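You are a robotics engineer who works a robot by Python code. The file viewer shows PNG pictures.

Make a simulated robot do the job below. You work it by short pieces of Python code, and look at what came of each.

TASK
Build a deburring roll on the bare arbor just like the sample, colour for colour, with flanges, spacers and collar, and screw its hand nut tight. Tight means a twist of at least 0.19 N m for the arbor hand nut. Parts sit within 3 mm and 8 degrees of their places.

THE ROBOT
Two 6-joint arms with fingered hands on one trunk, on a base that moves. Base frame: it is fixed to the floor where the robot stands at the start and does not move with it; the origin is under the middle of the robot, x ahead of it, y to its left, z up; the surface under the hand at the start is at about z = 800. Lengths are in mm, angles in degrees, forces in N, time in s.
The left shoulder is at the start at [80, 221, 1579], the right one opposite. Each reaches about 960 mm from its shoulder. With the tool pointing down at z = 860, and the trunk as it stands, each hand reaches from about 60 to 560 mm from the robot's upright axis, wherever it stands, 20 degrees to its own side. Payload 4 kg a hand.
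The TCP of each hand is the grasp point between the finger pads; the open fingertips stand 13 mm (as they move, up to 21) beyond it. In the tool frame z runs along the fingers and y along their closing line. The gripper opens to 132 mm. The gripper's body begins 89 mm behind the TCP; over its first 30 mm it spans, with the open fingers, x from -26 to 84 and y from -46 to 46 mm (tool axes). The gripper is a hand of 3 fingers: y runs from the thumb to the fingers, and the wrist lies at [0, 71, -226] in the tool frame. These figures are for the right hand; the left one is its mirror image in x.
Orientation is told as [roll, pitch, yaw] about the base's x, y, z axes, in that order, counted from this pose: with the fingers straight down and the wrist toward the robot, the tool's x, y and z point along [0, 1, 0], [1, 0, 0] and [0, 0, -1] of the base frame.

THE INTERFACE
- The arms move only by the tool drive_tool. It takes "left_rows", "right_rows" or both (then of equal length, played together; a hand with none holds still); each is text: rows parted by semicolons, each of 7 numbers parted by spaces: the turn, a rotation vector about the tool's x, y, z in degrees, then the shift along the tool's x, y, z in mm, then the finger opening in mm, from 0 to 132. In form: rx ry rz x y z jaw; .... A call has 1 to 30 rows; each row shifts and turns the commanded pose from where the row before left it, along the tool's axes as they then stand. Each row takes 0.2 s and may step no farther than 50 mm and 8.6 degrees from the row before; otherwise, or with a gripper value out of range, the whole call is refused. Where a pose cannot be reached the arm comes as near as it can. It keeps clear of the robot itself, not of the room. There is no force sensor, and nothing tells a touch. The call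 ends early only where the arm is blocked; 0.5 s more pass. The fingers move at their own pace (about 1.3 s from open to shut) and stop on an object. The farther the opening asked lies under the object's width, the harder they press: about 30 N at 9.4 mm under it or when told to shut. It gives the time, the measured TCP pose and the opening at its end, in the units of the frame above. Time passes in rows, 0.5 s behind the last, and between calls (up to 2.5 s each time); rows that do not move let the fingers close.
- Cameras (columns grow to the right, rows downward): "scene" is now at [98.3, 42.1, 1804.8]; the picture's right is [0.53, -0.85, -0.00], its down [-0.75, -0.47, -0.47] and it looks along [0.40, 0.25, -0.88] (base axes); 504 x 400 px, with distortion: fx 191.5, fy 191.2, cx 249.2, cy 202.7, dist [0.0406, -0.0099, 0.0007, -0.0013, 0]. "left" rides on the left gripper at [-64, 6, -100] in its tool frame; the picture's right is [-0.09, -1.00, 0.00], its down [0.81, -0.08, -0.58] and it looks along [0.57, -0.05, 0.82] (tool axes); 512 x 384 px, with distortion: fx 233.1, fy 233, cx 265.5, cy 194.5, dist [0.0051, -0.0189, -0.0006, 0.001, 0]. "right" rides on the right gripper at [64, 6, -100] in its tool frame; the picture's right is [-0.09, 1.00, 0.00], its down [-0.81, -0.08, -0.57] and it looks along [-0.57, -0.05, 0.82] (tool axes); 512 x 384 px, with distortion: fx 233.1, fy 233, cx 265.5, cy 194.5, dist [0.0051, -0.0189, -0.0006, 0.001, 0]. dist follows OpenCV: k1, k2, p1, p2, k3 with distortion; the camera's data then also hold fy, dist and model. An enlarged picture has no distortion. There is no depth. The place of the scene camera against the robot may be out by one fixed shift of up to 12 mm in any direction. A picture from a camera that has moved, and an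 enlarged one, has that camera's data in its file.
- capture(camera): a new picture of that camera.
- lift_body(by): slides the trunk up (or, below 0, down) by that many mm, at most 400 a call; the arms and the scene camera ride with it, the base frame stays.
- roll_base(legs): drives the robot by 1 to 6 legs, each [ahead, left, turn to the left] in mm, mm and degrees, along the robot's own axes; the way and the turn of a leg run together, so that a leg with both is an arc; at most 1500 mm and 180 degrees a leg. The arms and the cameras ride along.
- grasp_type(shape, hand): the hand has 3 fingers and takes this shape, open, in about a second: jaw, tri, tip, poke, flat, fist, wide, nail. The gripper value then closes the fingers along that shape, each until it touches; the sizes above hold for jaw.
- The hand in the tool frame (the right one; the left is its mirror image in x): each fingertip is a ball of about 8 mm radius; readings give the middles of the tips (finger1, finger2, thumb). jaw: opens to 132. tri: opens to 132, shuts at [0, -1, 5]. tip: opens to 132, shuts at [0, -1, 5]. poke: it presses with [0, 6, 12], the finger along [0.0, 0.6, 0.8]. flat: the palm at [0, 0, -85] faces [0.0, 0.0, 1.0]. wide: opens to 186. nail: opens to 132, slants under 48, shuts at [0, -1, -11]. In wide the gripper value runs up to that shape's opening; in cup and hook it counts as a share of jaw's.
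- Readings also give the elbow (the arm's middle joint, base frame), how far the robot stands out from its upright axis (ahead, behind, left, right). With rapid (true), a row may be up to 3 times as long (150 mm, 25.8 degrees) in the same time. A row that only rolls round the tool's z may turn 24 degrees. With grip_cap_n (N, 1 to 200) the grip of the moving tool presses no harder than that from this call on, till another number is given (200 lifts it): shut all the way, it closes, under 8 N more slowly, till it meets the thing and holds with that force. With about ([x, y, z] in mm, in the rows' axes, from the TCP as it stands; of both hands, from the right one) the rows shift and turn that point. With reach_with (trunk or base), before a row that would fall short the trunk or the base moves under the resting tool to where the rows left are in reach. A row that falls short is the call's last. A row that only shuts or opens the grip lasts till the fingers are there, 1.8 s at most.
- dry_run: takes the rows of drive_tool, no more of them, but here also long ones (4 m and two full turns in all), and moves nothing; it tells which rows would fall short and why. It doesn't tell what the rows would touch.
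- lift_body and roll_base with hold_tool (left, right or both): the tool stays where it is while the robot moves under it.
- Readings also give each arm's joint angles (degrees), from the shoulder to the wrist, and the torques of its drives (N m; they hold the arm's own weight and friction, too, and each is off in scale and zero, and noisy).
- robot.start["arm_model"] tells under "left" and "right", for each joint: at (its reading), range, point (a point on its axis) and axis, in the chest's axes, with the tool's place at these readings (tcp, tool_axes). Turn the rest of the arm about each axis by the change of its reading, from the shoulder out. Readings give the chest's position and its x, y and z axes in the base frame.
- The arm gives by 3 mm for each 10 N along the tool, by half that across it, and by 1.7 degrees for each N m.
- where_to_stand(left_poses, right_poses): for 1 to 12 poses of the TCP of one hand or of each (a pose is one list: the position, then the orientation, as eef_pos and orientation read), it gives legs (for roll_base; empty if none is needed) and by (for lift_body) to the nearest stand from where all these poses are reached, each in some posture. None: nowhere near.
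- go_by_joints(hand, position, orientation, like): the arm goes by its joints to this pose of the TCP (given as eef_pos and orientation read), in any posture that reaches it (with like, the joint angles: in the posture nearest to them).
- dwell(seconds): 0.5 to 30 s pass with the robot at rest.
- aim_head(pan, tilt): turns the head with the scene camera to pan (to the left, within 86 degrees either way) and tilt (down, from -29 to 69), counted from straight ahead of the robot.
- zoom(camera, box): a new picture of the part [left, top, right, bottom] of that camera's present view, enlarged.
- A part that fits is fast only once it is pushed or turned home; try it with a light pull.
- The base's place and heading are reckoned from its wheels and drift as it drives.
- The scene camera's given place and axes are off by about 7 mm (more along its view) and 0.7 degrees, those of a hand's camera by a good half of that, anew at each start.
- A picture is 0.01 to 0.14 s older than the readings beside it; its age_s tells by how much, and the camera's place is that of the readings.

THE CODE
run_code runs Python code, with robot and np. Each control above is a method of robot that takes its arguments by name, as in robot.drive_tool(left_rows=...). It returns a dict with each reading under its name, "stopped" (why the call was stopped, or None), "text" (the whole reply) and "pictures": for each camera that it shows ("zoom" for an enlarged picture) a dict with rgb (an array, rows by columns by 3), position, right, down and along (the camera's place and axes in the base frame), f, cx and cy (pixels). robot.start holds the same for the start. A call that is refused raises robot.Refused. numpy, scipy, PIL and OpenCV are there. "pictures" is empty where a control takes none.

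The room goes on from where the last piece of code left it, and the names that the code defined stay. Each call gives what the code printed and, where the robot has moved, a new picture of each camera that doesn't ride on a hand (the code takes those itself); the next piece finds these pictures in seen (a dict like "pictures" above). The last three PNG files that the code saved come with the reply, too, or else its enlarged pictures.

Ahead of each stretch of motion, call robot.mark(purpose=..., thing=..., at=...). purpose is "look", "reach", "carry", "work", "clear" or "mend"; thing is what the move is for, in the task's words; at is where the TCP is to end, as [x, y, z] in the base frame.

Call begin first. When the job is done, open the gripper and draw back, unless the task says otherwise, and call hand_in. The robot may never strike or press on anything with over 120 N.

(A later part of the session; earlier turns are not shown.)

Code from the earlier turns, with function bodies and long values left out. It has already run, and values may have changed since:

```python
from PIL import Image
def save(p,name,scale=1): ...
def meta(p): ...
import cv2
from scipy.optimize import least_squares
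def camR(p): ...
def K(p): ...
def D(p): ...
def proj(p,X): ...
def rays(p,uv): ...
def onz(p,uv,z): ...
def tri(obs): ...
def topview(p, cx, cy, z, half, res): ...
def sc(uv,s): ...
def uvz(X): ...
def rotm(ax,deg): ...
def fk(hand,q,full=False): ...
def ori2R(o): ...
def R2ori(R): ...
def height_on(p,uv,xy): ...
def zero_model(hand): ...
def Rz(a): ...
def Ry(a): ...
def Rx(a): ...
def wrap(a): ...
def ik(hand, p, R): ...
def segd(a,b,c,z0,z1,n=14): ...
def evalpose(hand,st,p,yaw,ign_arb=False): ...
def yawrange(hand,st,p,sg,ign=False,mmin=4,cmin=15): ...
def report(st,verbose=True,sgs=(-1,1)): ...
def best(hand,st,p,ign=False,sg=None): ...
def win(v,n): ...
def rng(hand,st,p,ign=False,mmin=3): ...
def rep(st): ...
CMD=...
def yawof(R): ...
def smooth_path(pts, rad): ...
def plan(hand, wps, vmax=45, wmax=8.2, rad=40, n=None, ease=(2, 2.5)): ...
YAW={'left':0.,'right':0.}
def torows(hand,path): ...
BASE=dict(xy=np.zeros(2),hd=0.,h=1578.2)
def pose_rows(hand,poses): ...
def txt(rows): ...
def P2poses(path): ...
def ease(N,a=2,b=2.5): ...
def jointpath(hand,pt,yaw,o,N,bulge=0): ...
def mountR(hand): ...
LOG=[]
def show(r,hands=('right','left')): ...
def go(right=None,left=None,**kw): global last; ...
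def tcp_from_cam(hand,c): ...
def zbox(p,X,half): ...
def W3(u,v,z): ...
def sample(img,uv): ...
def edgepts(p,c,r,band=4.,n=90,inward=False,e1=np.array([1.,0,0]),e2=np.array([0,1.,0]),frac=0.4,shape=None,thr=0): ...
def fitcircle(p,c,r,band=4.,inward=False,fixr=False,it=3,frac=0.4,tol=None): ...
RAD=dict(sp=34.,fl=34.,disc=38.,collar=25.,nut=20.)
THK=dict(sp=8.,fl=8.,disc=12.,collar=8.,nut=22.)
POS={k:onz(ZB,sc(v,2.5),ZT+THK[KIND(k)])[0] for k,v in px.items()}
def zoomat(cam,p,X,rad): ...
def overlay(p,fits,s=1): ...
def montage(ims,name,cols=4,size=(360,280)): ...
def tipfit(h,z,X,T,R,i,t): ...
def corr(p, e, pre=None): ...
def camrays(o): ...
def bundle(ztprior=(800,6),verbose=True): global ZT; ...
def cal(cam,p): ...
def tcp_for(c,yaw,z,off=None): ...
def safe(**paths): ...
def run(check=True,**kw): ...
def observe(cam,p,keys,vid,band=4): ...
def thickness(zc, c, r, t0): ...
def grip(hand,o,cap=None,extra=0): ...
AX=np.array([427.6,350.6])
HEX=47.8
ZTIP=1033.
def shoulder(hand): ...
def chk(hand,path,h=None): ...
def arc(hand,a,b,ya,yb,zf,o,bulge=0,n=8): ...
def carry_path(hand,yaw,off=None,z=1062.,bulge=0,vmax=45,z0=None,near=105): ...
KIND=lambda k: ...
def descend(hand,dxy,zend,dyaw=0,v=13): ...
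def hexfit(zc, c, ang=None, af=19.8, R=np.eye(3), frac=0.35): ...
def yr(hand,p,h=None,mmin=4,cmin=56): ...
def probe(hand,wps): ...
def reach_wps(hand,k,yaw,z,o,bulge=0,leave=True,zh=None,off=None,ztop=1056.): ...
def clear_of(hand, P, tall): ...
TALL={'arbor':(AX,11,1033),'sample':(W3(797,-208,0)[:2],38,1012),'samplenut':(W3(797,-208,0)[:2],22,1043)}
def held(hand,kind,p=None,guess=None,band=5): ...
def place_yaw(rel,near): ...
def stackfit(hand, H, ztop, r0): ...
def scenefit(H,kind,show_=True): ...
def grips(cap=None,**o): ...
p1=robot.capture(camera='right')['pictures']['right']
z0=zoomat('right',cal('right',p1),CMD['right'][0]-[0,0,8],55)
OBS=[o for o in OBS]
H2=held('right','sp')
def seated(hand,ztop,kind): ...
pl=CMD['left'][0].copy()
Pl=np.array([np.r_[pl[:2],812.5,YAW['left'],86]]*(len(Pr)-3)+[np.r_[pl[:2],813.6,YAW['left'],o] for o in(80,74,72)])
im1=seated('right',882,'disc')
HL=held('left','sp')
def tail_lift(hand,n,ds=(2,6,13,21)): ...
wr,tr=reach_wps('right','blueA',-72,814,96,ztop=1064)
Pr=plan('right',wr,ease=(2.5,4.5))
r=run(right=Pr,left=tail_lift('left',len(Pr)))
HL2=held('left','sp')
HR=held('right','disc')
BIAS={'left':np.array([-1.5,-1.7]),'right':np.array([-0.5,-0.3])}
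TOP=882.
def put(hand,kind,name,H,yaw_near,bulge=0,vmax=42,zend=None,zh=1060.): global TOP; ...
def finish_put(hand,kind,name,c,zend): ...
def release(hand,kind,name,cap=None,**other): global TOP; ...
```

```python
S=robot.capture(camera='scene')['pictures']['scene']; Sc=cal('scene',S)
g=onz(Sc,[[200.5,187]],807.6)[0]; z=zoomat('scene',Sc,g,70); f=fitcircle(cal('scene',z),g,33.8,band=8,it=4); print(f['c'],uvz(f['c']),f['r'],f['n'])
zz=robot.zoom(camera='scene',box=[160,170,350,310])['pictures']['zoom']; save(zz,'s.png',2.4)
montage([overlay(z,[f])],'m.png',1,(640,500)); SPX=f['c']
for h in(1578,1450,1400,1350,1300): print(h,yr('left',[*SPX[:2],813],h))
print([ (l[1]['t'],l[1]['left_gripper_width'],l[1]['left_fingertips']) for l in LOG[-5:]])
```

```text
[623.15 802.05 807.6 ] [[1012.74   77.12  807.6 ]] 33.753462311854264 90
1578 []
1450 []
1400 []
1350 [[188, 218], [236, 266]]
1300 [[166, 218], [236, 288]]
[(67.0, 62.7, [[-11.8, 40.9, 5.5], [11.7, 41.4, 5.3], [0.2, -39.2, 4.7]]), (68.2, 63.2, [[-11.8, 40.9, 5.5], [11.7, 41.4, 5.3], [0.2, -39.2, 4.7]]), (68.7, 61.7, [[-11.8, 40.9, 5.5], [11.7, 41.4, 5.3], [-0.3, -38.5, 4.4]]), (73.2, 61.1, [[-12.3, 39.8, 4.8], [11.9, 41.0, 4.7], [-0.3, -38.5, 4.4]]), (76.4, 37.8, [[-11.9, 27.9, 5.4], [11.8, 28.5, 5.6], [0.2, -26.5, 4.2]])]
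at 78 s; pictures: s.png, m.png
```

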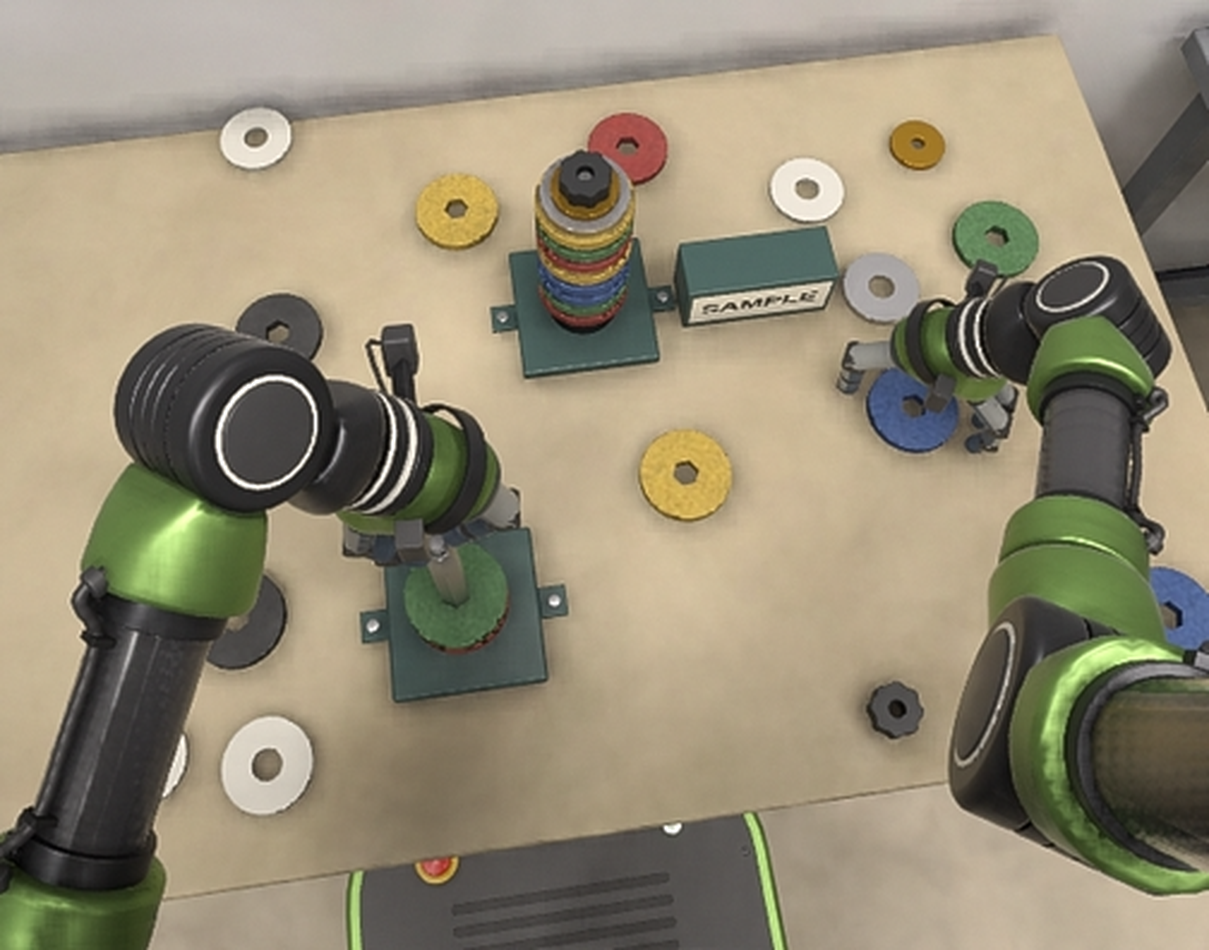

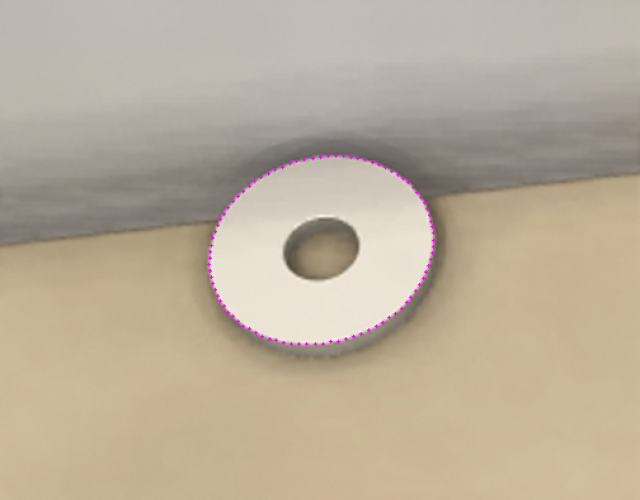

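```python
def ringfit(zc,T,R,x0,ro=33.8,ri=11.7,bands=(3,1.6,1.0)):
    # top face of a ring in the tool frame: centre (3) and slopes (2), from the outer and the inner edge
    x=np.r_[x0,ri].astype(float); o=R.T@(zc['position']-T)
    for band in bands:
        n=np.array([x[3],x[4],1.]); n/=np.linalg.norm(n); e1=np.cross([0,1,0],n); e1/=np.linalg.norm(e1); e2=np.cross(n,e1); c=T+R@x[:3]
        Eo=edgepts(zc,c,ro,band=band,n=120,e1=R@e1,e2=R@e2,frac=0.25,thr=1.0); Ei=edgepts(zc,c,x[5],band=band,n=60,e1=R@e1,e2=R@e2,inward=True,frac=0.25,thr=1.0)
        a=(Eo[:,:3]-c)@R; Eo=Eo[~((a[:,1]>0)&(np.abs(a[:,0])<23))&~((a[:,1]<0)&(np.abs(a[:,0])<15))]
        do=rays(zc,Eo[:,3:])@R; di=rays(zc,Ei[:,3:])@R
        def res(x):
            n=np.array([x[3],x[4],1.]); f=lambda d:np.linalg.norm(o+d*(((x[:3]-o)@n)/(d@n))[:,None]-x[:3],axis=1)
            return np.r_[(f(do)-ro)/0.15,(f(di)-x[5])/0.15,(x[5]-ri)/0.03]
        s=least_squares(res,x,loss='cauchy'); x=s.x
    e=np.abs(res(x)[:-1])<2.5; uv=np.vstack([Eo[:,3:],Ei[:,3:]])
    return x,dict(uv=uv[e],bad=uv[~e])
T,R=tcp_from_cam('right',p1); ims=[]
for x0 in ([-1,-5,9.5,0,0.09],[-1,-5,10.5,0,0.12]):
    x,f=ringfit(cal('right',z0),T,R,x0); print(x[:3],np.degrees(x[3:5]),x[5],len(f['uv']),len(f['bad']))
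ims.append(overlay(z0,[f]))
for H_,h in((H2,'right'),(HL,'left'),(HL2,'left')):
    x,f=ringfit(H_['zc'],H_['T'],H_['R'],np.r_[H_['c'],0,0]); print(h,x[:3],np.degrees(x[3:5]),x[5],len(f['uv']),len(f['bad'])); ims.append(overlay(H_['z'],[f]))
montage(ims,'m.png',2,(700,525))
p=robot.capture(camera='left')['pictures']['left']; save(robot.zoom(camera='left',box=[170,120,370,270])['pictures']['zoom'],'a.png',2)
```

```text
[-0.98 -4.85  9.57] [0.61 4.96] 11.358143066200139 127 7
[-0.97 -4.85  9.57] [0.61 4.96] 11.35784436382783 127 7
right [-1.2   0.38  7.37] [0.76 0.41] 11.775266895930297 114 21
left [2.08 1.92 7.51] [-0.98  0.2 ] 11.72263197685597 103 32
left [2.49 1.23 8.91] [-0.53  0.39] 11.756518303700753 117 17
at 78 s; pictures: m.png, a.png
```

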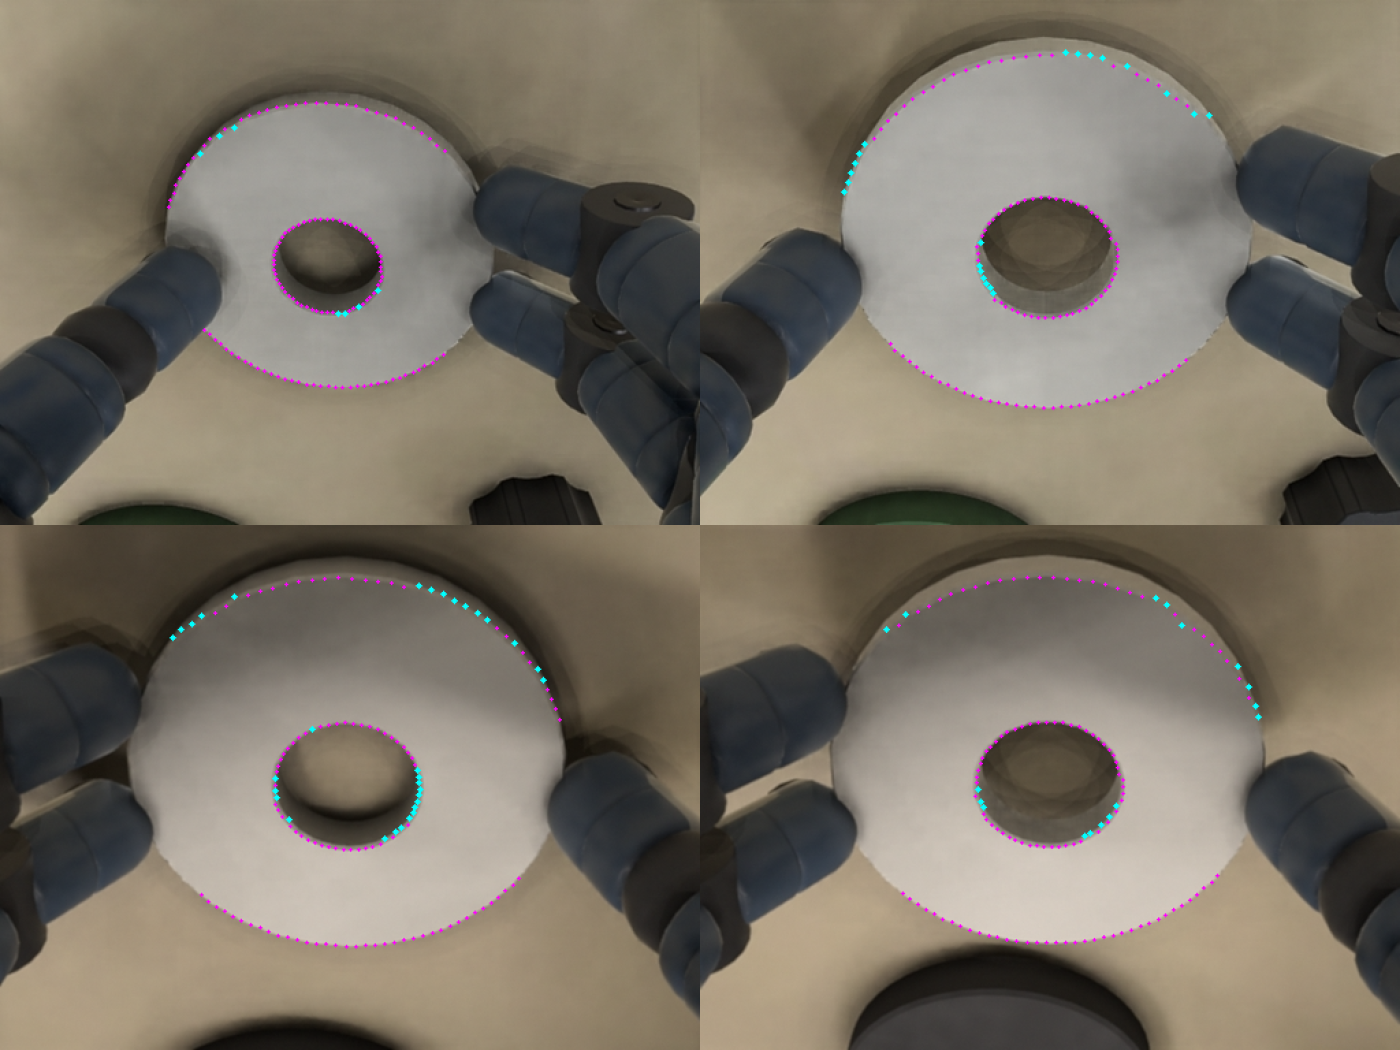

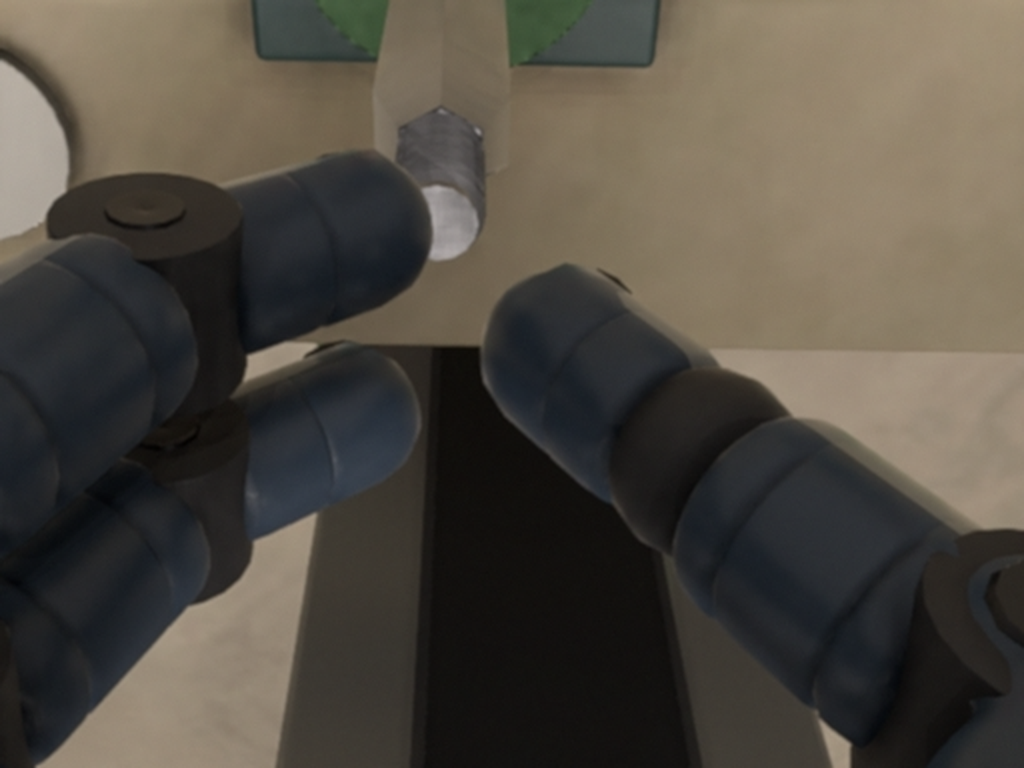

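```python
PITCH={'left':0.,'right':0.}
def RW(w): return ori2R([0,w[5] if len(w)>5 else 0,w[3]])
def P2poses(path): return [(w[:3].copy(),RW(w),w[4]) for w in path]
def plan(hand,wps,vmax=45,wmax=8.0,rad=40,n=None,ease=(2,2.5)):
    p,R,o=CMD[hand]; y0=YAW[hand]; pt=R2ori(R)[1]
    P=smooth_path([[*p,y0,o,pt]]+[list(w)+[0.]*(6-len(w)) for w in wps],rad); d=np.diff(P,axis=0)
    s=np.r_[0,np.cumsum(np.maximum(np.linalg.norm(d[:,:3],axis=1)/vmax,np.hypot(d[:,3],d[:,5])/wmax)+1e-9)]
    a,b=ease; N=n or max(1,int(np.ceil(s[-1]+(a+b)/2)))
    t=(np.arange(N*20)+.5)/20; v=np.minimum(1,np.minimum(t/max(a,1e-6),(N-t)/max(b,1e-6))); c=np.cumsum(v)[19::20]; c=c/c[-1]*s[-1]
    return np.stack([np.interp(c,s,P[:,k]) for k in range(6)],1)
def chk(hand,path,h=None):
    Rb=Rz(BASE['hd']); c=np.array([*BASE['xy'],h or BASE['h']])+Rb@[4,2,0]; out=[]
    for w in path:
        s=ik(hand,Rb.T@(w[:3]-c),Rb.T@RW(w))
        if s:
            E=s[0][1]; col=np.hypot(max(E[0]+48,0),max(abs(E[1])-130,0))
            out.append(np.r_[w[:4],s[0][0][[0,1,3,4,5,6]],col,s[0][3]])
        else: out.append(np.r_[w[:4],[np.nan]*8])
    return np.array(out)
for o in OBS:
    if o['k']=='sp7': o['k']='sp7old'
POS['sp7old']=POS['sp7'].copy(); POS['sp7']=SPX.copy()
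t=tcp_for(POS['sp4'],94,812.6,off=[0,1.2,0])+np.r_[BIAS['left']*0.4,0]
wl=[(*W3(560,-10,1062),128,60),(*W3(545,60,960),112,82),(*W3(470,72,872),96,82),(t[0],t[1],845,94,82),(*t,94,82)]
Pl=plan('left',wl,ease=(2.5,5),rad=50); print(chk('left',Pl).round(0)); print(clear_of('left',Pl,TALL),safe(left=Pl))
```

```text
[[ 423.  356. 1060.  133.  -22.  -18.  127.   38.  -94.  115.  127.   20.]
 [ 407.  377. 1060.  131.  -16.  -18.  127.   40.  -99.  109.  119.   16.]
 [ 380.  406. 1048.  126.   -7.  -18.  125.   42. -106.   97.  107.    9.]
 [ 356.  424. 1016.  121.   -0.  -19.  120.   41. -109.   84.   97.    6.]
 [ 333.  435.  980.  115.    4.  -19.  114.   38. -111.   72.   91.    4.]
 [ 310.  432.  942.  109.    7.  -20.  109.   34. -111.   59.   83.    4.]
 [ 287.  416.  908.  103.    9.  -22.  104.   30. -110.   49.   76.    5.]
 [ 267.  400.  878.   97.    9.  -24.  100.   26. -107.   41.   71.    8.]
 [ 254.  389.  852.   95.   10.  -24.   96.   23. -104.   36.   68.   11.]
 [ 251.  386.  830.   94.   10.  -23.   91.   23. -101.   33.   70.   14.]
 [ 251.  386.  817.   94.   10.  -22.   88.   22.  -99.   32.   72.   16.]
 [ 251.  386.  813.   94.   10.  -22.   87.   22.  -99.   32.   73.   16.]]
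left rows 12 min margin 3.5 nan 0
{'arbor': 5, 'sample': 212, 'samplenut': 212, 'sign0': 323, 'sign1': 339, 'sign2': 357, 'sign3': 376} True
at 78 s; pictures: scene
```

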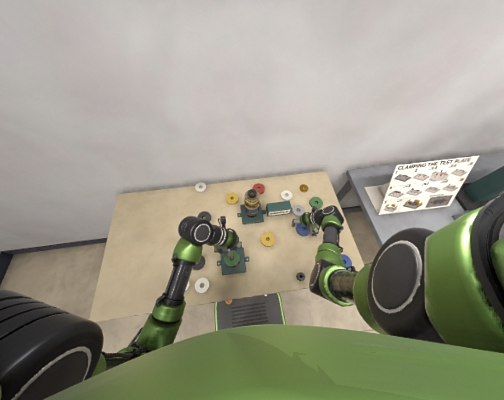

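```python
wl=[(*W3(565,25,1072),138,70),(*W3(545,68,965),126,82),(*W3(470,72,872),102,82),(t[0],t[1],845,96,82),(*t,96,82)]
Pl=plan('left',wl,ease=(2.5,5),rad=40); c=chk('left',Pl); print(c[:,-2:].min(0)); cl=clear_of('left',Pl,TALL); print(cl)
assert cl['arbor']>=12
robot.mark(purpose='reach',thing='spacer',at=t.tolist())
r=run(left=Pl,grip_cap_n=12); print(r['left_fingertips'])
def ring(hand,x0,kind='sp',show_=True):
    p=robot.capture(camera=hand)['pictures'][hand]; T,R=tcp_from_cam(hand,p); z=zoomat(hand,cal(hand,p),T+R@np.array(x0[:3],float),RAD[kind]+14); zc=cal(hand,z)
    x,f=ringfit(zc,T,R,np.array(x0,float),bands=(4,2.5,1.6,1.0))
    print(hand,'ring centre',x[:3],'tilt',np.degrees(x[3:5]),'ri',round(x[5],2),'n',len(f['uv']),len(f['bad']),'| tcp-cmd',T-CMD[hand][0])
    return dict(c=x[:3],tilt=x[3:5],x=x[:5],z=z,zc=zc,T=T,R=R,p=p,im=overlay(z,[f]),n=len(f['uv']))
HL=ring('left',[1.5,1,7.5,0,0]); montage([HL['p']['rgb'],HL['im']],'m.png',2,(700,525))
```

```text
[65.48  8.3 ]
{'arbor': 17, 'sample': 211, 'samplenut': 213, 'sign0': 323, 'sign1': 339, 'sign2': 357, 'sign3': 376}
left rows 13 min margin 8.3 nan 0
t 80.9 stopped None chest [258.6, 93.9, 1578.0] base [259.3, 89.5, 48.1]
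left pos [250.8 386.2 813.9] ori [-0.2, -0.3, 95.9] w 80.6 | meas-cmd [0.18 0.63 1.3 ] q [10.1, -23.0, 0.0, 88.0, 23.3, -97.6, 33.9]
[[-12.4, 47.9, 4.8], [12.0, 49.2, 5.4], [-0.1, -50.6, 4.0]]
left ring centre [1.57 1.31 7.62] tilt [-0.39 -0.25] ri 11.71 n 105 29 | tcp-cmd [0.02 1.   1.58]
at 81 s; pictures: scene, m.png
```

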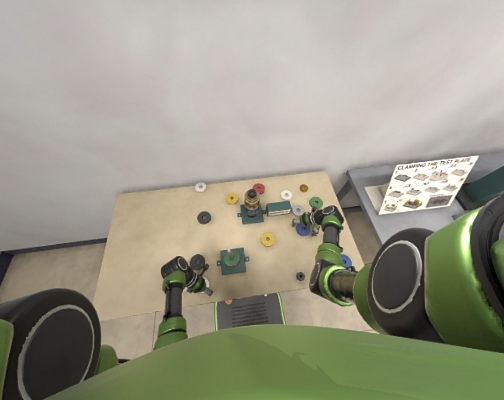

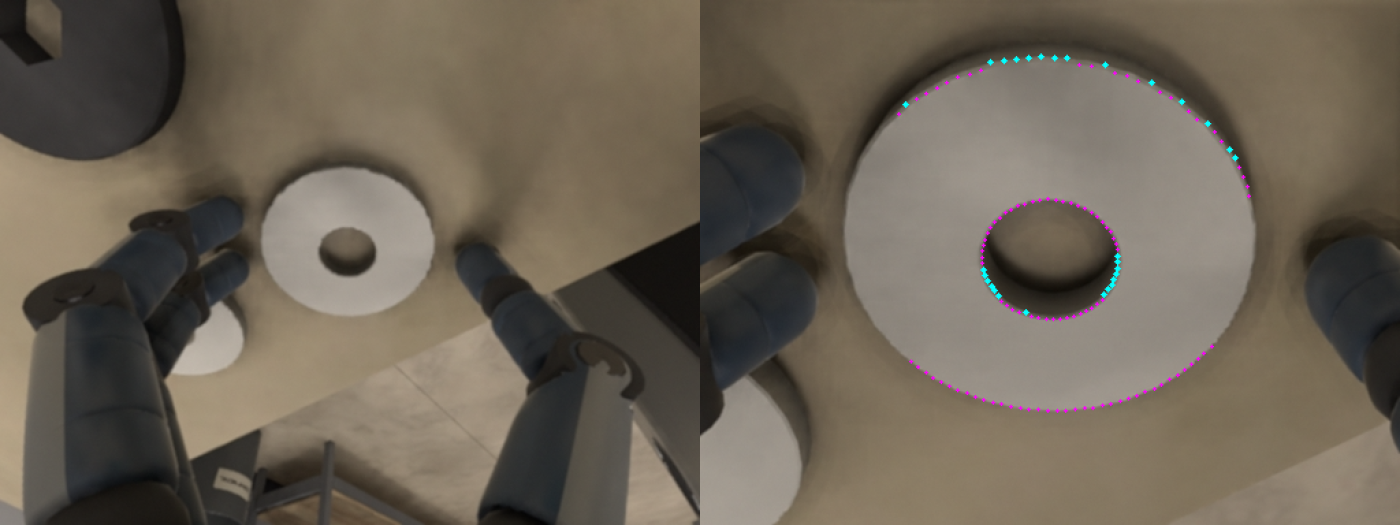

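```python
def hook_lift(hand):
    p=CMD[hand][0].copy(); y=YAW[hand]; e=ori2R([0,0,y])@[0,1,0]
    return np.array([np.r_[p[:2]+e[:2]*sh,z,y,0,pt] for sh,z,pt in((0,814.8,0),(1,816.5,1),(2.5,818.3,2.5),(4,820,4),(5,822,5),(5,824,5))])
r=grip('left',0,12)
robot.mark(purpose='carry',thing='spacer',at=[*AX,962])
r=run(left=hook_lift('left')); print(r['left_fingertips'])
HL=ring('left',[1.5,-4.5,10.5,0,0.087] if r['left_gripper_width']<55 else [1.5,1,7.5,0,0]); montage([HL['p']['rgb'],HL['im']],'m.png',2,(700,525))
```

```text
t 82.0 stopped None chest [258.8, 94.4, 1578.0] base [259.3, 89.5, 48.1]
left pos [251.  386.6 813.9] ori [0.0, -0.1, 95.9] w 62.5 | meas-cmd [0.38 1.03 1.3 ] q [10.1, -22.9, 0.0, 88.0, 23.3, -97.9, 33.9]
[[-11.9, 40.2, 4.8], [11.4, 39.3, 5.2], [-0.3, -39.7, 4.1]]
left rows 6 min margin 9.6 nan 0
t 83.7 stopped None chest [259.8, 94.3, 1578.1] base [259.3, 89.5, 48.1]
left pos [249.  392.7 823.7] ori [-0.4, 5.1, 96.0] w 47.2 | meas-cmd [-1.1   2.15 -0.3 ] q [14.6, -20.6, 0.0, 87.0, 23.8, -105.0, 31.1]
[[-12.0, 32.8, 5.1], [12.5, 32.1, 4.8], [-0.3, -30.6, 4.2]]
left ring centre [ 0.57 -0.24 13.71] tilt [-0.53  1.06] ri 11.69 n 113 21 | tcp-cmd [ 1.25 -0.77  0.88]
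at 84 s; pictures: scene, m.png
```

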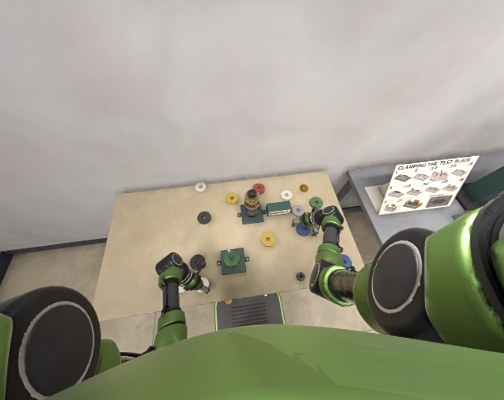

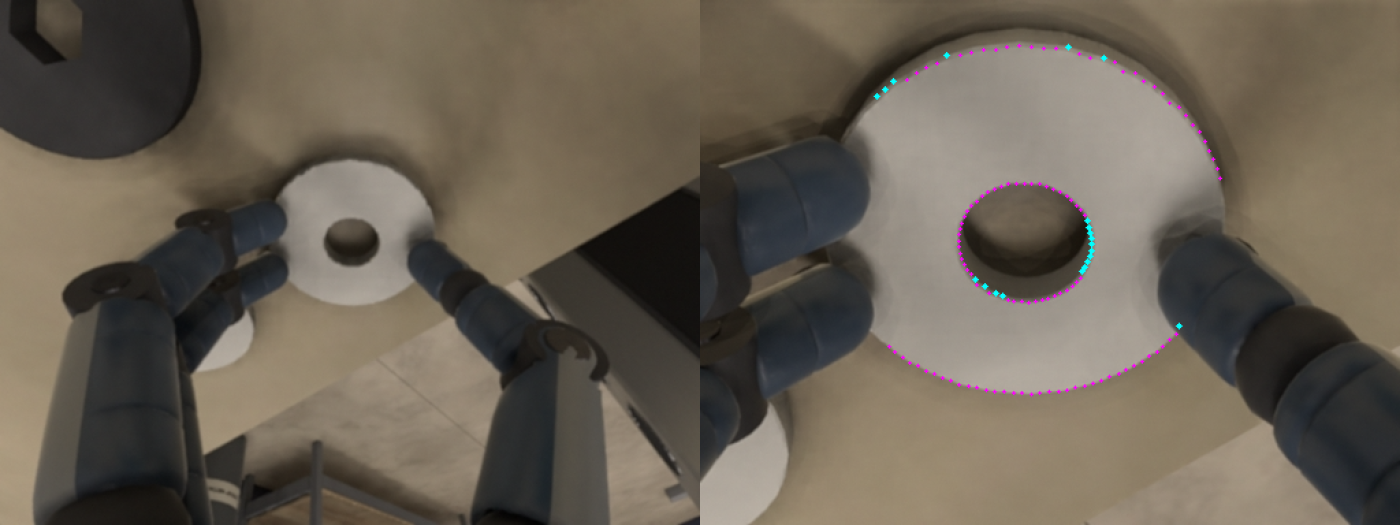

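```python
p=CMD['left'][0].copy(); y=YAW['left']; x_before=HL['x'].copy()
r=run(left=np.array([np.r_[p[:2],z,y,0,pt] for z,pt in((825.5,3.5),(828,2),(831,1),(833,1))]),check=False); print(r['left_fingertips'])
HL=ring('left',HL['x']); HLa=HL; montage([HL['p']['rgb'],HL['im']],'m.png',2,(700,525))
```

```text
t 84.8 stopped None chest [259.7, 94.2, 1578.1] base [259.3, 89.5, 48.1]
left pos [251.4 392.4 832.5] ori [-0.2, 1.3, 96.0] w 47.3 | meas-cmd [ 1.3   1.85 -0.5 ] q [12.0, -23.1, 0.0, 91.5, 23.3, -102.8, 33.7]
[[-12.0, 32.8, 5.1], [12.5, 32.1, 4.8], [-0.3, -30.6, 4.2]]
left ring centre [ 0.6  -0.04 13.64] tilt [-0.75  0.77] ri 11.71 n 113 21 | tcp-cmd [1.21 1.42 0.98]
at 85 s; pictures: scene, m.png
```

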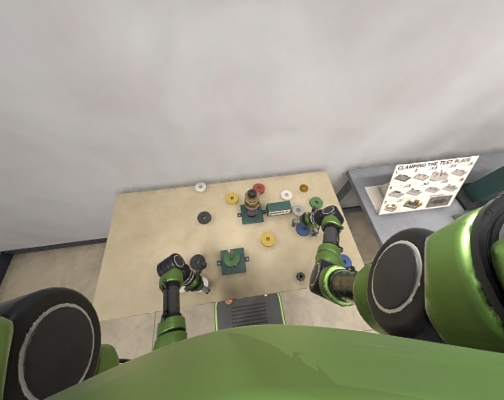

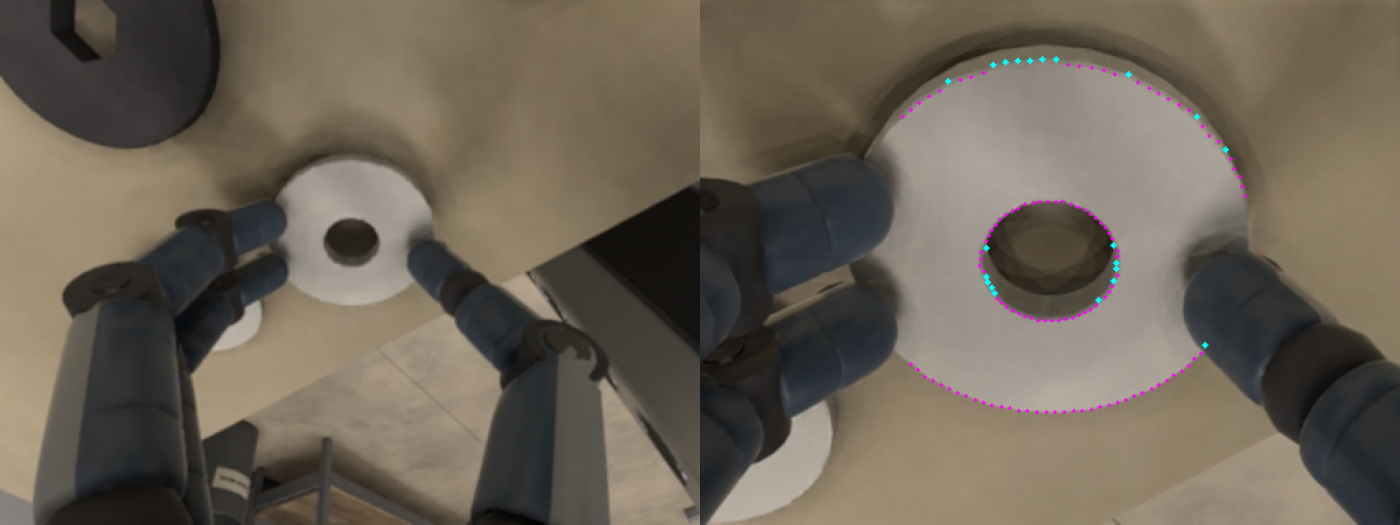

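```python
box=[190,100,340,213]
a=robot.zoom(camera='left',box=box)['pictures']['zoom']
r=robot.dwell(seconds=4); show(r,('left',)); print(r['left_fingertips'])
b=robot.zoom(camera='left',box=box)['pictures']['zoom']
HL=ring('left',HL['x'])
d=np.abs(a['rgb'].astype(float)-b['rgb']).mean(2); print(d.mean(),d.max())
montage([b['rgb'],np.dstack([np.clip(d*8,0,255).astype(np.uint8)]*3)],'m.png',2,(700,525))
```

```text
t 88.8 stopped None chest [259.7, 94.2, 1578.1] base [259.3, 89.5, 48.1]
left pos [251.3 392.2 832.5] ori [-0.2, 1.3, 96.0] w 47.3 | meas-cmd [ 1.2   1.65 -0.5 ] q [12.0, -23.1, 0.0, 91.5, 23.3, -102.8, 33.7]
[[-12.0, 32.8, 5.1], [12.5, 32.1, 4.8], [-0.3, -30.6, 4.2]]
left ring centre [ 0.74  0.02 13.98] tilt [-0.42  0.59] ri 11.7 n 110 24 | tcp-cmd [1.1  1.23 1.  ]
7.952172173394096 15.666666666666666
at 89 s; pictures: scene, m.png
```

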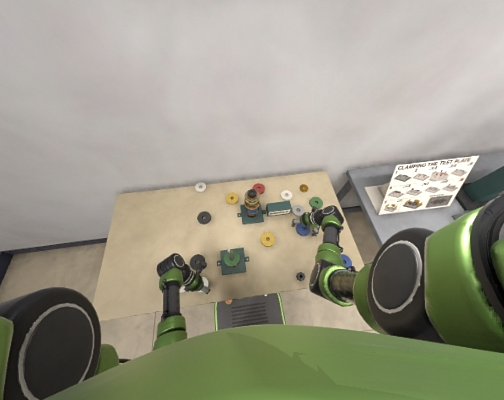

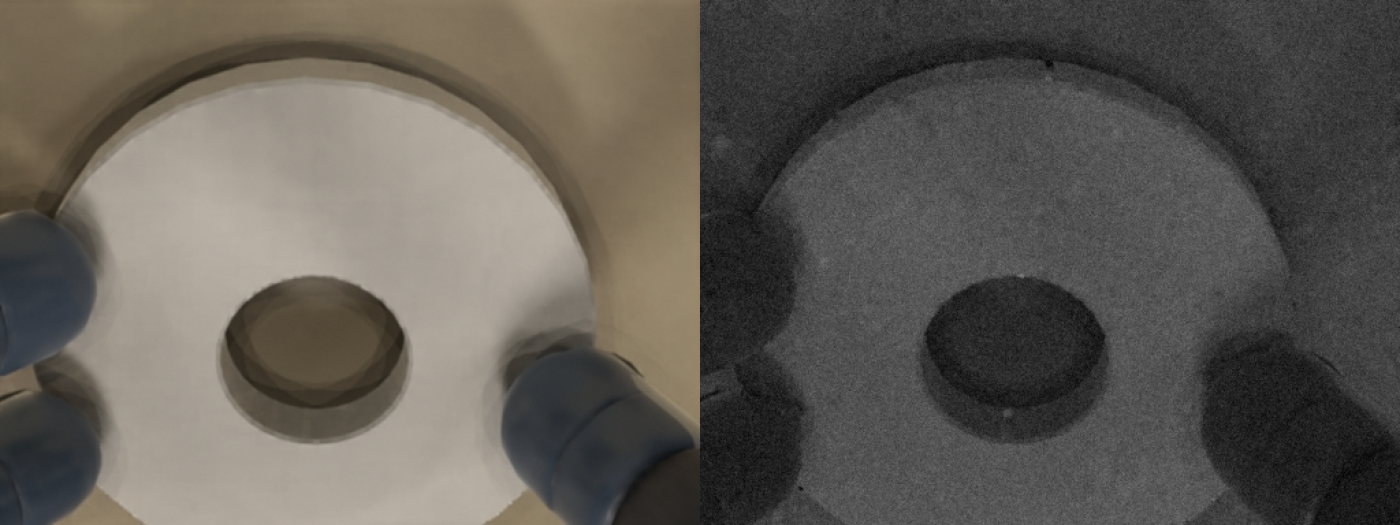

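```python
def look(hand,kind,H):
    if kind=='sp': return ring(hand,H['x'])
    return held(hand,kind,guess=H['c'])
def put(hand,kind,name,H,yaw_near,bulge=0,vmax=42,via=None,pitch=0.,go_on=True):
    c=H.get('ch',H['c']); y=place_yaw(H['rel'],yaw_near) if kind=='disc' else yaw_near
    R=ori2R([0,pitch,y]); cc=np.array(c)+[0,0.3 if kind=='disc' else 0,0]
    zh=ZTIP+13+c[2]+THK[kind]; zend=max(962.,TOP+THK[kind]+c[2]+4)
    t=np.r_[AX+BIAS[hand]-(R@cc)[:2],zh]; p=CMD[hand][0]; o=CMD[hand][2]; y0=YAW[hand]
    if via is None:
        L=np.linalg.norm(t[:2]-p[:2]); z0=max(868,p[2]+30)
        zf=lambda s,q: z0+(zh-z0)*np.sin(np.clip(s/max(1-105/L,0.3),0,1)*np.pi/2)
        wps=[(p[0],p[1],z0,y0,o)]+arc(hand,p,t,y0,y,zf,o,bulge)
    else: wps=[(*w[:4],o) for w in via]+[(*t,y,o)]
    P=plan(hand,[(*w,pitch) for w in wps],vmax=vmax,rad=40,ease=(4,3.5)); cl=clear_of(hand,P,TALL)
    gap=min(np.hypot(max(np.linalg.norm(w[:2]-AX)-RAD[kind]-8,0),max(w[2]-c[2]-THK[kind]-ZTIP,0)) for w in P); print(cl,'part gap',round(gap,1),chk(hand,P)[:,-2:].min(0))
    assert min(cl.values())>=10 and gap>9
    robot.mark(purpose='carry',thing=name,at=[*t[:2],zend])
    r=run(**{hand:P}); return finish_put(hand,kind,name,H,zend,pitch)
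def finish_put(hand,kind,name,H,zend,pitch=0.):
    c=H.get('ch',H['c']); H2=look(hand,kind,H); c2=H2.get('ch',H2['c']); R=CMD[hand][1]
    d=AX+BIAS[hand]-(CMD[hand][0]+R@c2)[:2]; dy=(HEX-H2['rel']-YAW[hand]+30)%60-30 if kind=='disc' else 0
    print('correction',d,round(dy,1)); montage([H2['p']['rgb'],H2['im']],'hover.png',2,(640,480))
    assert np.linalg.norm(d)<3 and abs(dy)<4 and abs(c2[2]-c[2])<2.2 and np.degrees(np.abs(H2['tilt']-H['tilt'])).max()<3, 'part moved in the hand'
    P=descend(hand,d,zend,dyaw=dy,slow=1012+max(c[2]-4,0)); P=np.c_[P,np.full(len(P),pitch)]
    r=run(**{hand:P})
    assert abs(r[hand+'_eef_pos'][2]-zend)<4, 'did not go down freely'
    return H2
def descend(hand,dxy,zend,dyaw=0,v=13,slow=1012):
    p,R,o=CMD[hand]; y=YAW[hand]+dyaw; x0=p[:2]+dxy
    P=[np.r_[p[:2]+0.7*np.array(dxy),p[2]-4,YAW[hand]+0.7*dyaw,o],np.r_[x0,p[2]-12,y,o]]; z=p[2]-12
    while z>zend+1e-6:
        st=9 if z>slow else v*1.4
        st=min(st,max((z-zend)*0.65,min(z-zend,5))); z-=st; P.append(np.r_[x0,z,y,o])
    return np.array(P)
p=CMD['left'][0]
via=[(p[0],p[1],858,97),(*W3(480,74,885),104),(*W3(548,68,970),126),(*W3(565,28,1072),138)]
put('left','sp','spacer',HL,136,vmax=36,via=via,pitch=0.7); release('left','sp','spacer')
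```

```text
{'arbor': 22, 'sample': 211, 'samplenut': 215, 'sign0': 324, 'sign1': 339, 'sign2': 357, 'sign3': 375} part gap 13.0 [63.58  6.81]
left rows 15 min margin 6.8 nan 0
t 92.3 stopped None chest [259.9, 94.2, 1578.1] base [259.3, 89.5, 48.1]
left pos [ 426.8  350.4 1067.5] ori [0.4, 0.8, 136.1] w 46.9 | meas-cmd [ 0.29  0.86 -0.48] q [-24.0, -19.0, 0.0, 129.0, 37.5, -91.9, 119.4]
left ring centre [ 0.9   0.01 15.17] tilt [0.51 0.46] ri 11.68 n 99 36 | tcp-cmd [-1.17  0.91 -0.25]
correction [0.09 0.13] 0
left rows 11 min margin 19.2 nan 0
t 94.8 stopped None chest [259.7, 94.3, 1578.1] base [259.2, 89.5, 48.1]
left pos [426.5 350.6 962.3] ori [-0.1, 0.9, 135.9] w 46.9 | meas-cmd [-0.1   0.93  0.3 ] q [-24.1, -20.5, 0.0, 112.4, 38.6, -77.3, 108.0]
t 95.8 stopped None chest [259.9, 94.2, 1578.1] base [259.3, 89.5, 48.1]
left pos [426.5 350.4 962.4] ori [-0.1, 0.9, 135.9] w 83.2 | meas-cmd [-0.1   0.73  0.4 ] q [-24.1, -20.5, 0.0, 112.4, 38.5, -77.2, 108.0]
top of stack seen at [428.45 351.33 890.28] expected 890.0 n 57
at 96 s; pictures: scene, hover.png, seat.png
```

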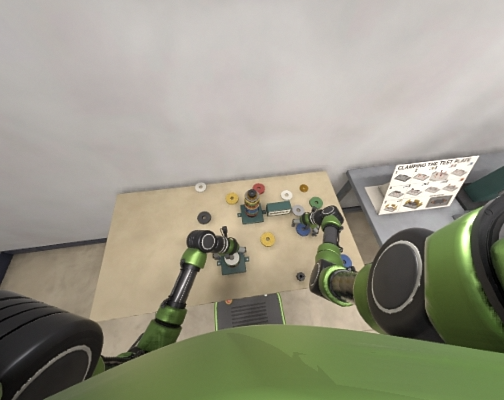

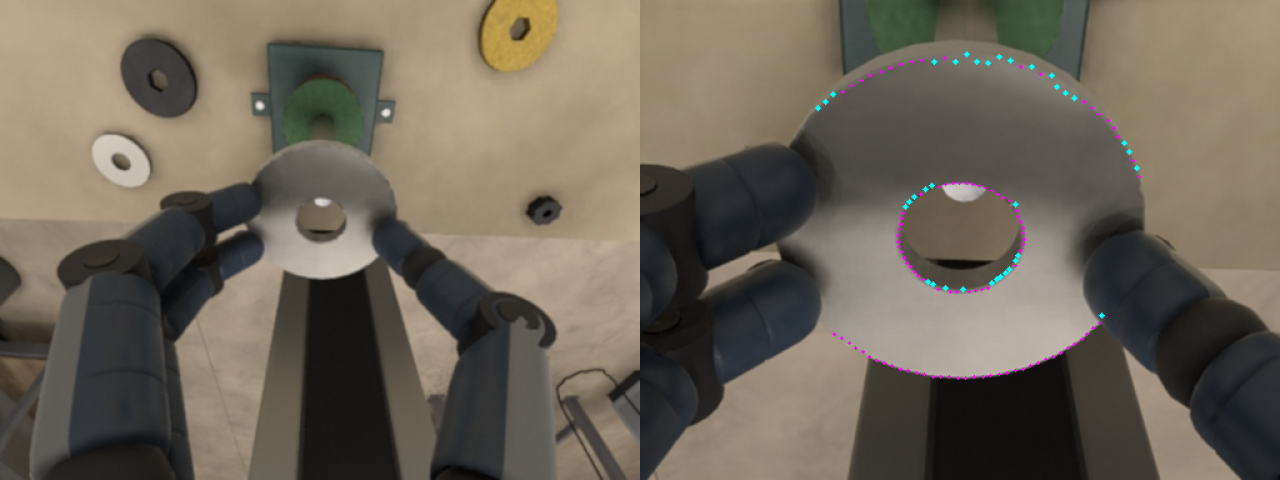

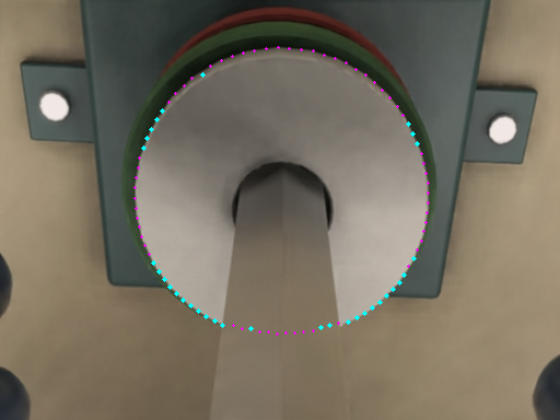

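```python
hv=np.array(Image.open('hover.png'))[:,:640]; a=cv2.resize(HL['p']['rgb'],(640,480),interpolation=cv2.INTER_AREA)
cr=lambda im: cv2.resize(im[120:300,200:440],None,fx=3,fy=3,interpolation=cv2.INTER_CUBIC)
A,B=cr(a),cr(hv); ga=cv2.cvtColor(A,cv2.COLOR_RGB2GRAY); gb=cv2.cvtColor(B,cv2.COLOR_RGB2GRAY)
ea=cv2.Canny(cv2.GaussianBlur(ga,(0,0),1.5),8,20)>0; B2=B.copy(); B2[ea]=[255,0,255]
Image.fromarray(np.hstack([A,B2])).save('m.png')
```

```text
at 96 s; pictures: m.png
```

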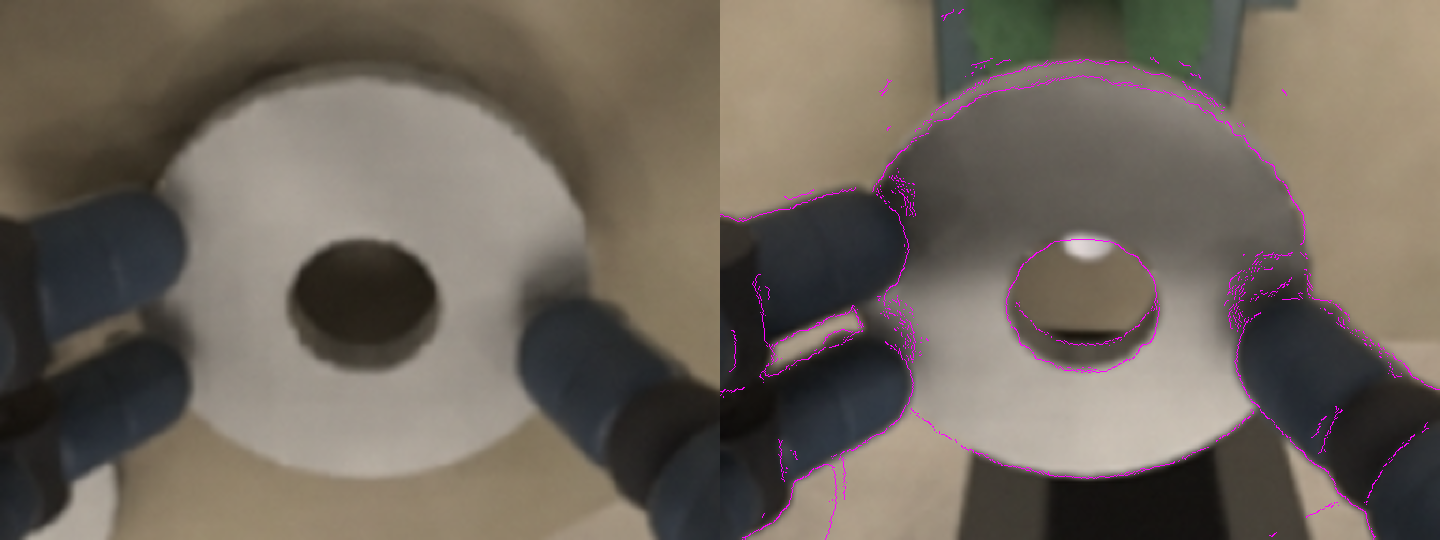

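```python
robot.mark(purpose='reach',thing='blue disc',at=CMD['right'][0].tolist())
r=grip('right',0,9); HR=held('right','disc')
ZSP=819.3
def leave_wp(hand,o=None):
    p=CMD[hand][0]; return (p[0],p[1],1088,YAW[hand],o or CMD[hand][2])
t5=tcp_for(POS['sp5'],150,ZSP,off=[0,0.3,0])+np.r_[BIAS['left']*0.4,0]
wl=[leave_wp('left'),(*W3(580,30,1070),142,80),(*W3(565,125,965),148,78),(*W3(490,165,868),150,78),(t5[0],t5[1],842,150,78),(*t5,150,78)]
Pl=plan('left',wl,ease=(2.5,5),rad=40); c=chk('left',Pl); print(c.round(0)[::2]); print(clear_of('left',Pl,TALL),safe(left=Pl))
```

```text
t 96.7 stopped None chest [259.8, 94.2, 1578.1] base [259.3, 89.5, 48.1]
right pos [799.4 174.8 813.2] ori [0.0, -0.1, -72.2] w 77.9 | meas-cmd [-1.42 -1.44 -0.8 ] q [31.8, 3.1, 0.0, 64.3, 41.9, -73.8, 74.1]
[[11.9, 50.2, 4.9], [-11.8, 45.6, 5.0], [-1.1, -49.0, 3.7]]
right held disc centre(tool) [-0.55  0.07  3.32] tilt [0.55 0.03] n 69 hex rel 38.2 af 20.06 n 192 centre [-0.4   0.02  3.32] | tcp-cmd [-2.19 -0.66 -0.75]
[[ 427.  350.  971.  136.  -23.  -20.  113.   38.  -79.  108.  130.   34.]
 [ 427.  350. 1040.  136.  -23.  -19.  124.   37.  -88.  116.  130.   23.]
 [ 397.  399. 1079.  139.  -11.  -18.  130.   40. -100.  113.  112.   15.]
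 [ 348.  462. 1045.  143.    7.  -18.  125.   42. -103.   99.   89.   12.]
 [ 298.  494.  979.  147.   21.  -19.  114.   40. -101.   84.   71.   14.]
 [ 243.  487.  911.  149.   33.  -22.  105.   37.  -98.   68.   50.   17.]
 [ 201.  469.  857.  150.   43.  -22.   95.   34.  -96.   55.   49.   19.]
 [ 192.  462.  824.  150.   46.  -21.   88.   32.  -92.   50.   58.   23.]]
left rows 16 min margin 11.6 nan 0
{'arbor': 13, 'sample': 173, 'samplenut': 181, 'sign0': 273, 'sign1': 291, 'sign2': 310, 'sign3': 331} True
at 97 s; pictures: scene, 302_zoom.png
```

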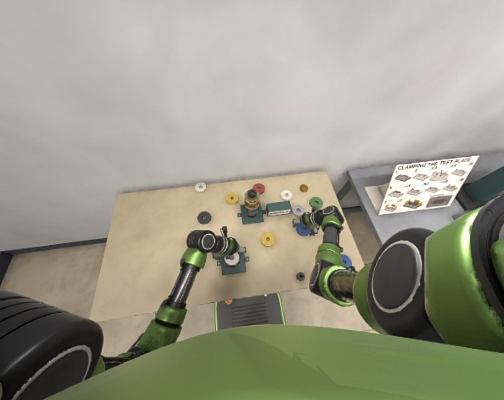

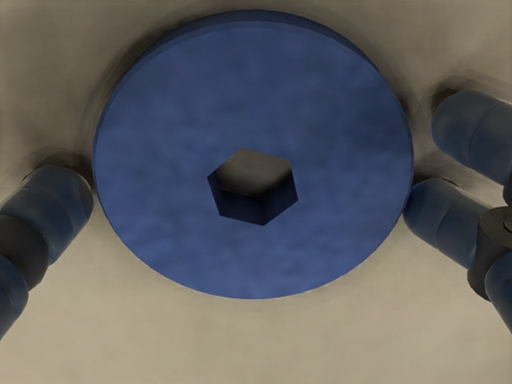

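```python
p=CMD['right'][0].copy(); y=YAW['right']
r=run(right=np.array([np.r_[p[:2],815.0,y,0]]*2),check=False); print(r['right_fingertips'])
HR=held('right','disc'); montage([HR['im']],'m.png',1,(640,480))
```

```text
t 97.7 stopped None chest [259.9, 94.4, 1578.1] base [259.3, 89.5, 48.1]
right pos [801.3 175.6 813.9] ori [-0.1, -0.2, -72.2] w 69.6 | meas-cmd [ 0.48 -0.64 -1.1 ] q [31.7, 3.1, 0.0, 64.5, 41.8, -73.9, 74.3]
[[12.2, 41.6, 4.8], [-11.7, 41.2, 4.6], [-0.5, -44.7, 3.4]]
right held disc centre(tool) [-0.36 -0.75  3.87] tilt [ 0.13 -0.32] n 67 hex rel 37.9 af 20.10 n 192 centre [-0.21 -0.77  3.87] | tcp-cmd [-1.1   0.56 -1.42]
at 98 s; pictures: scene, m.png
```

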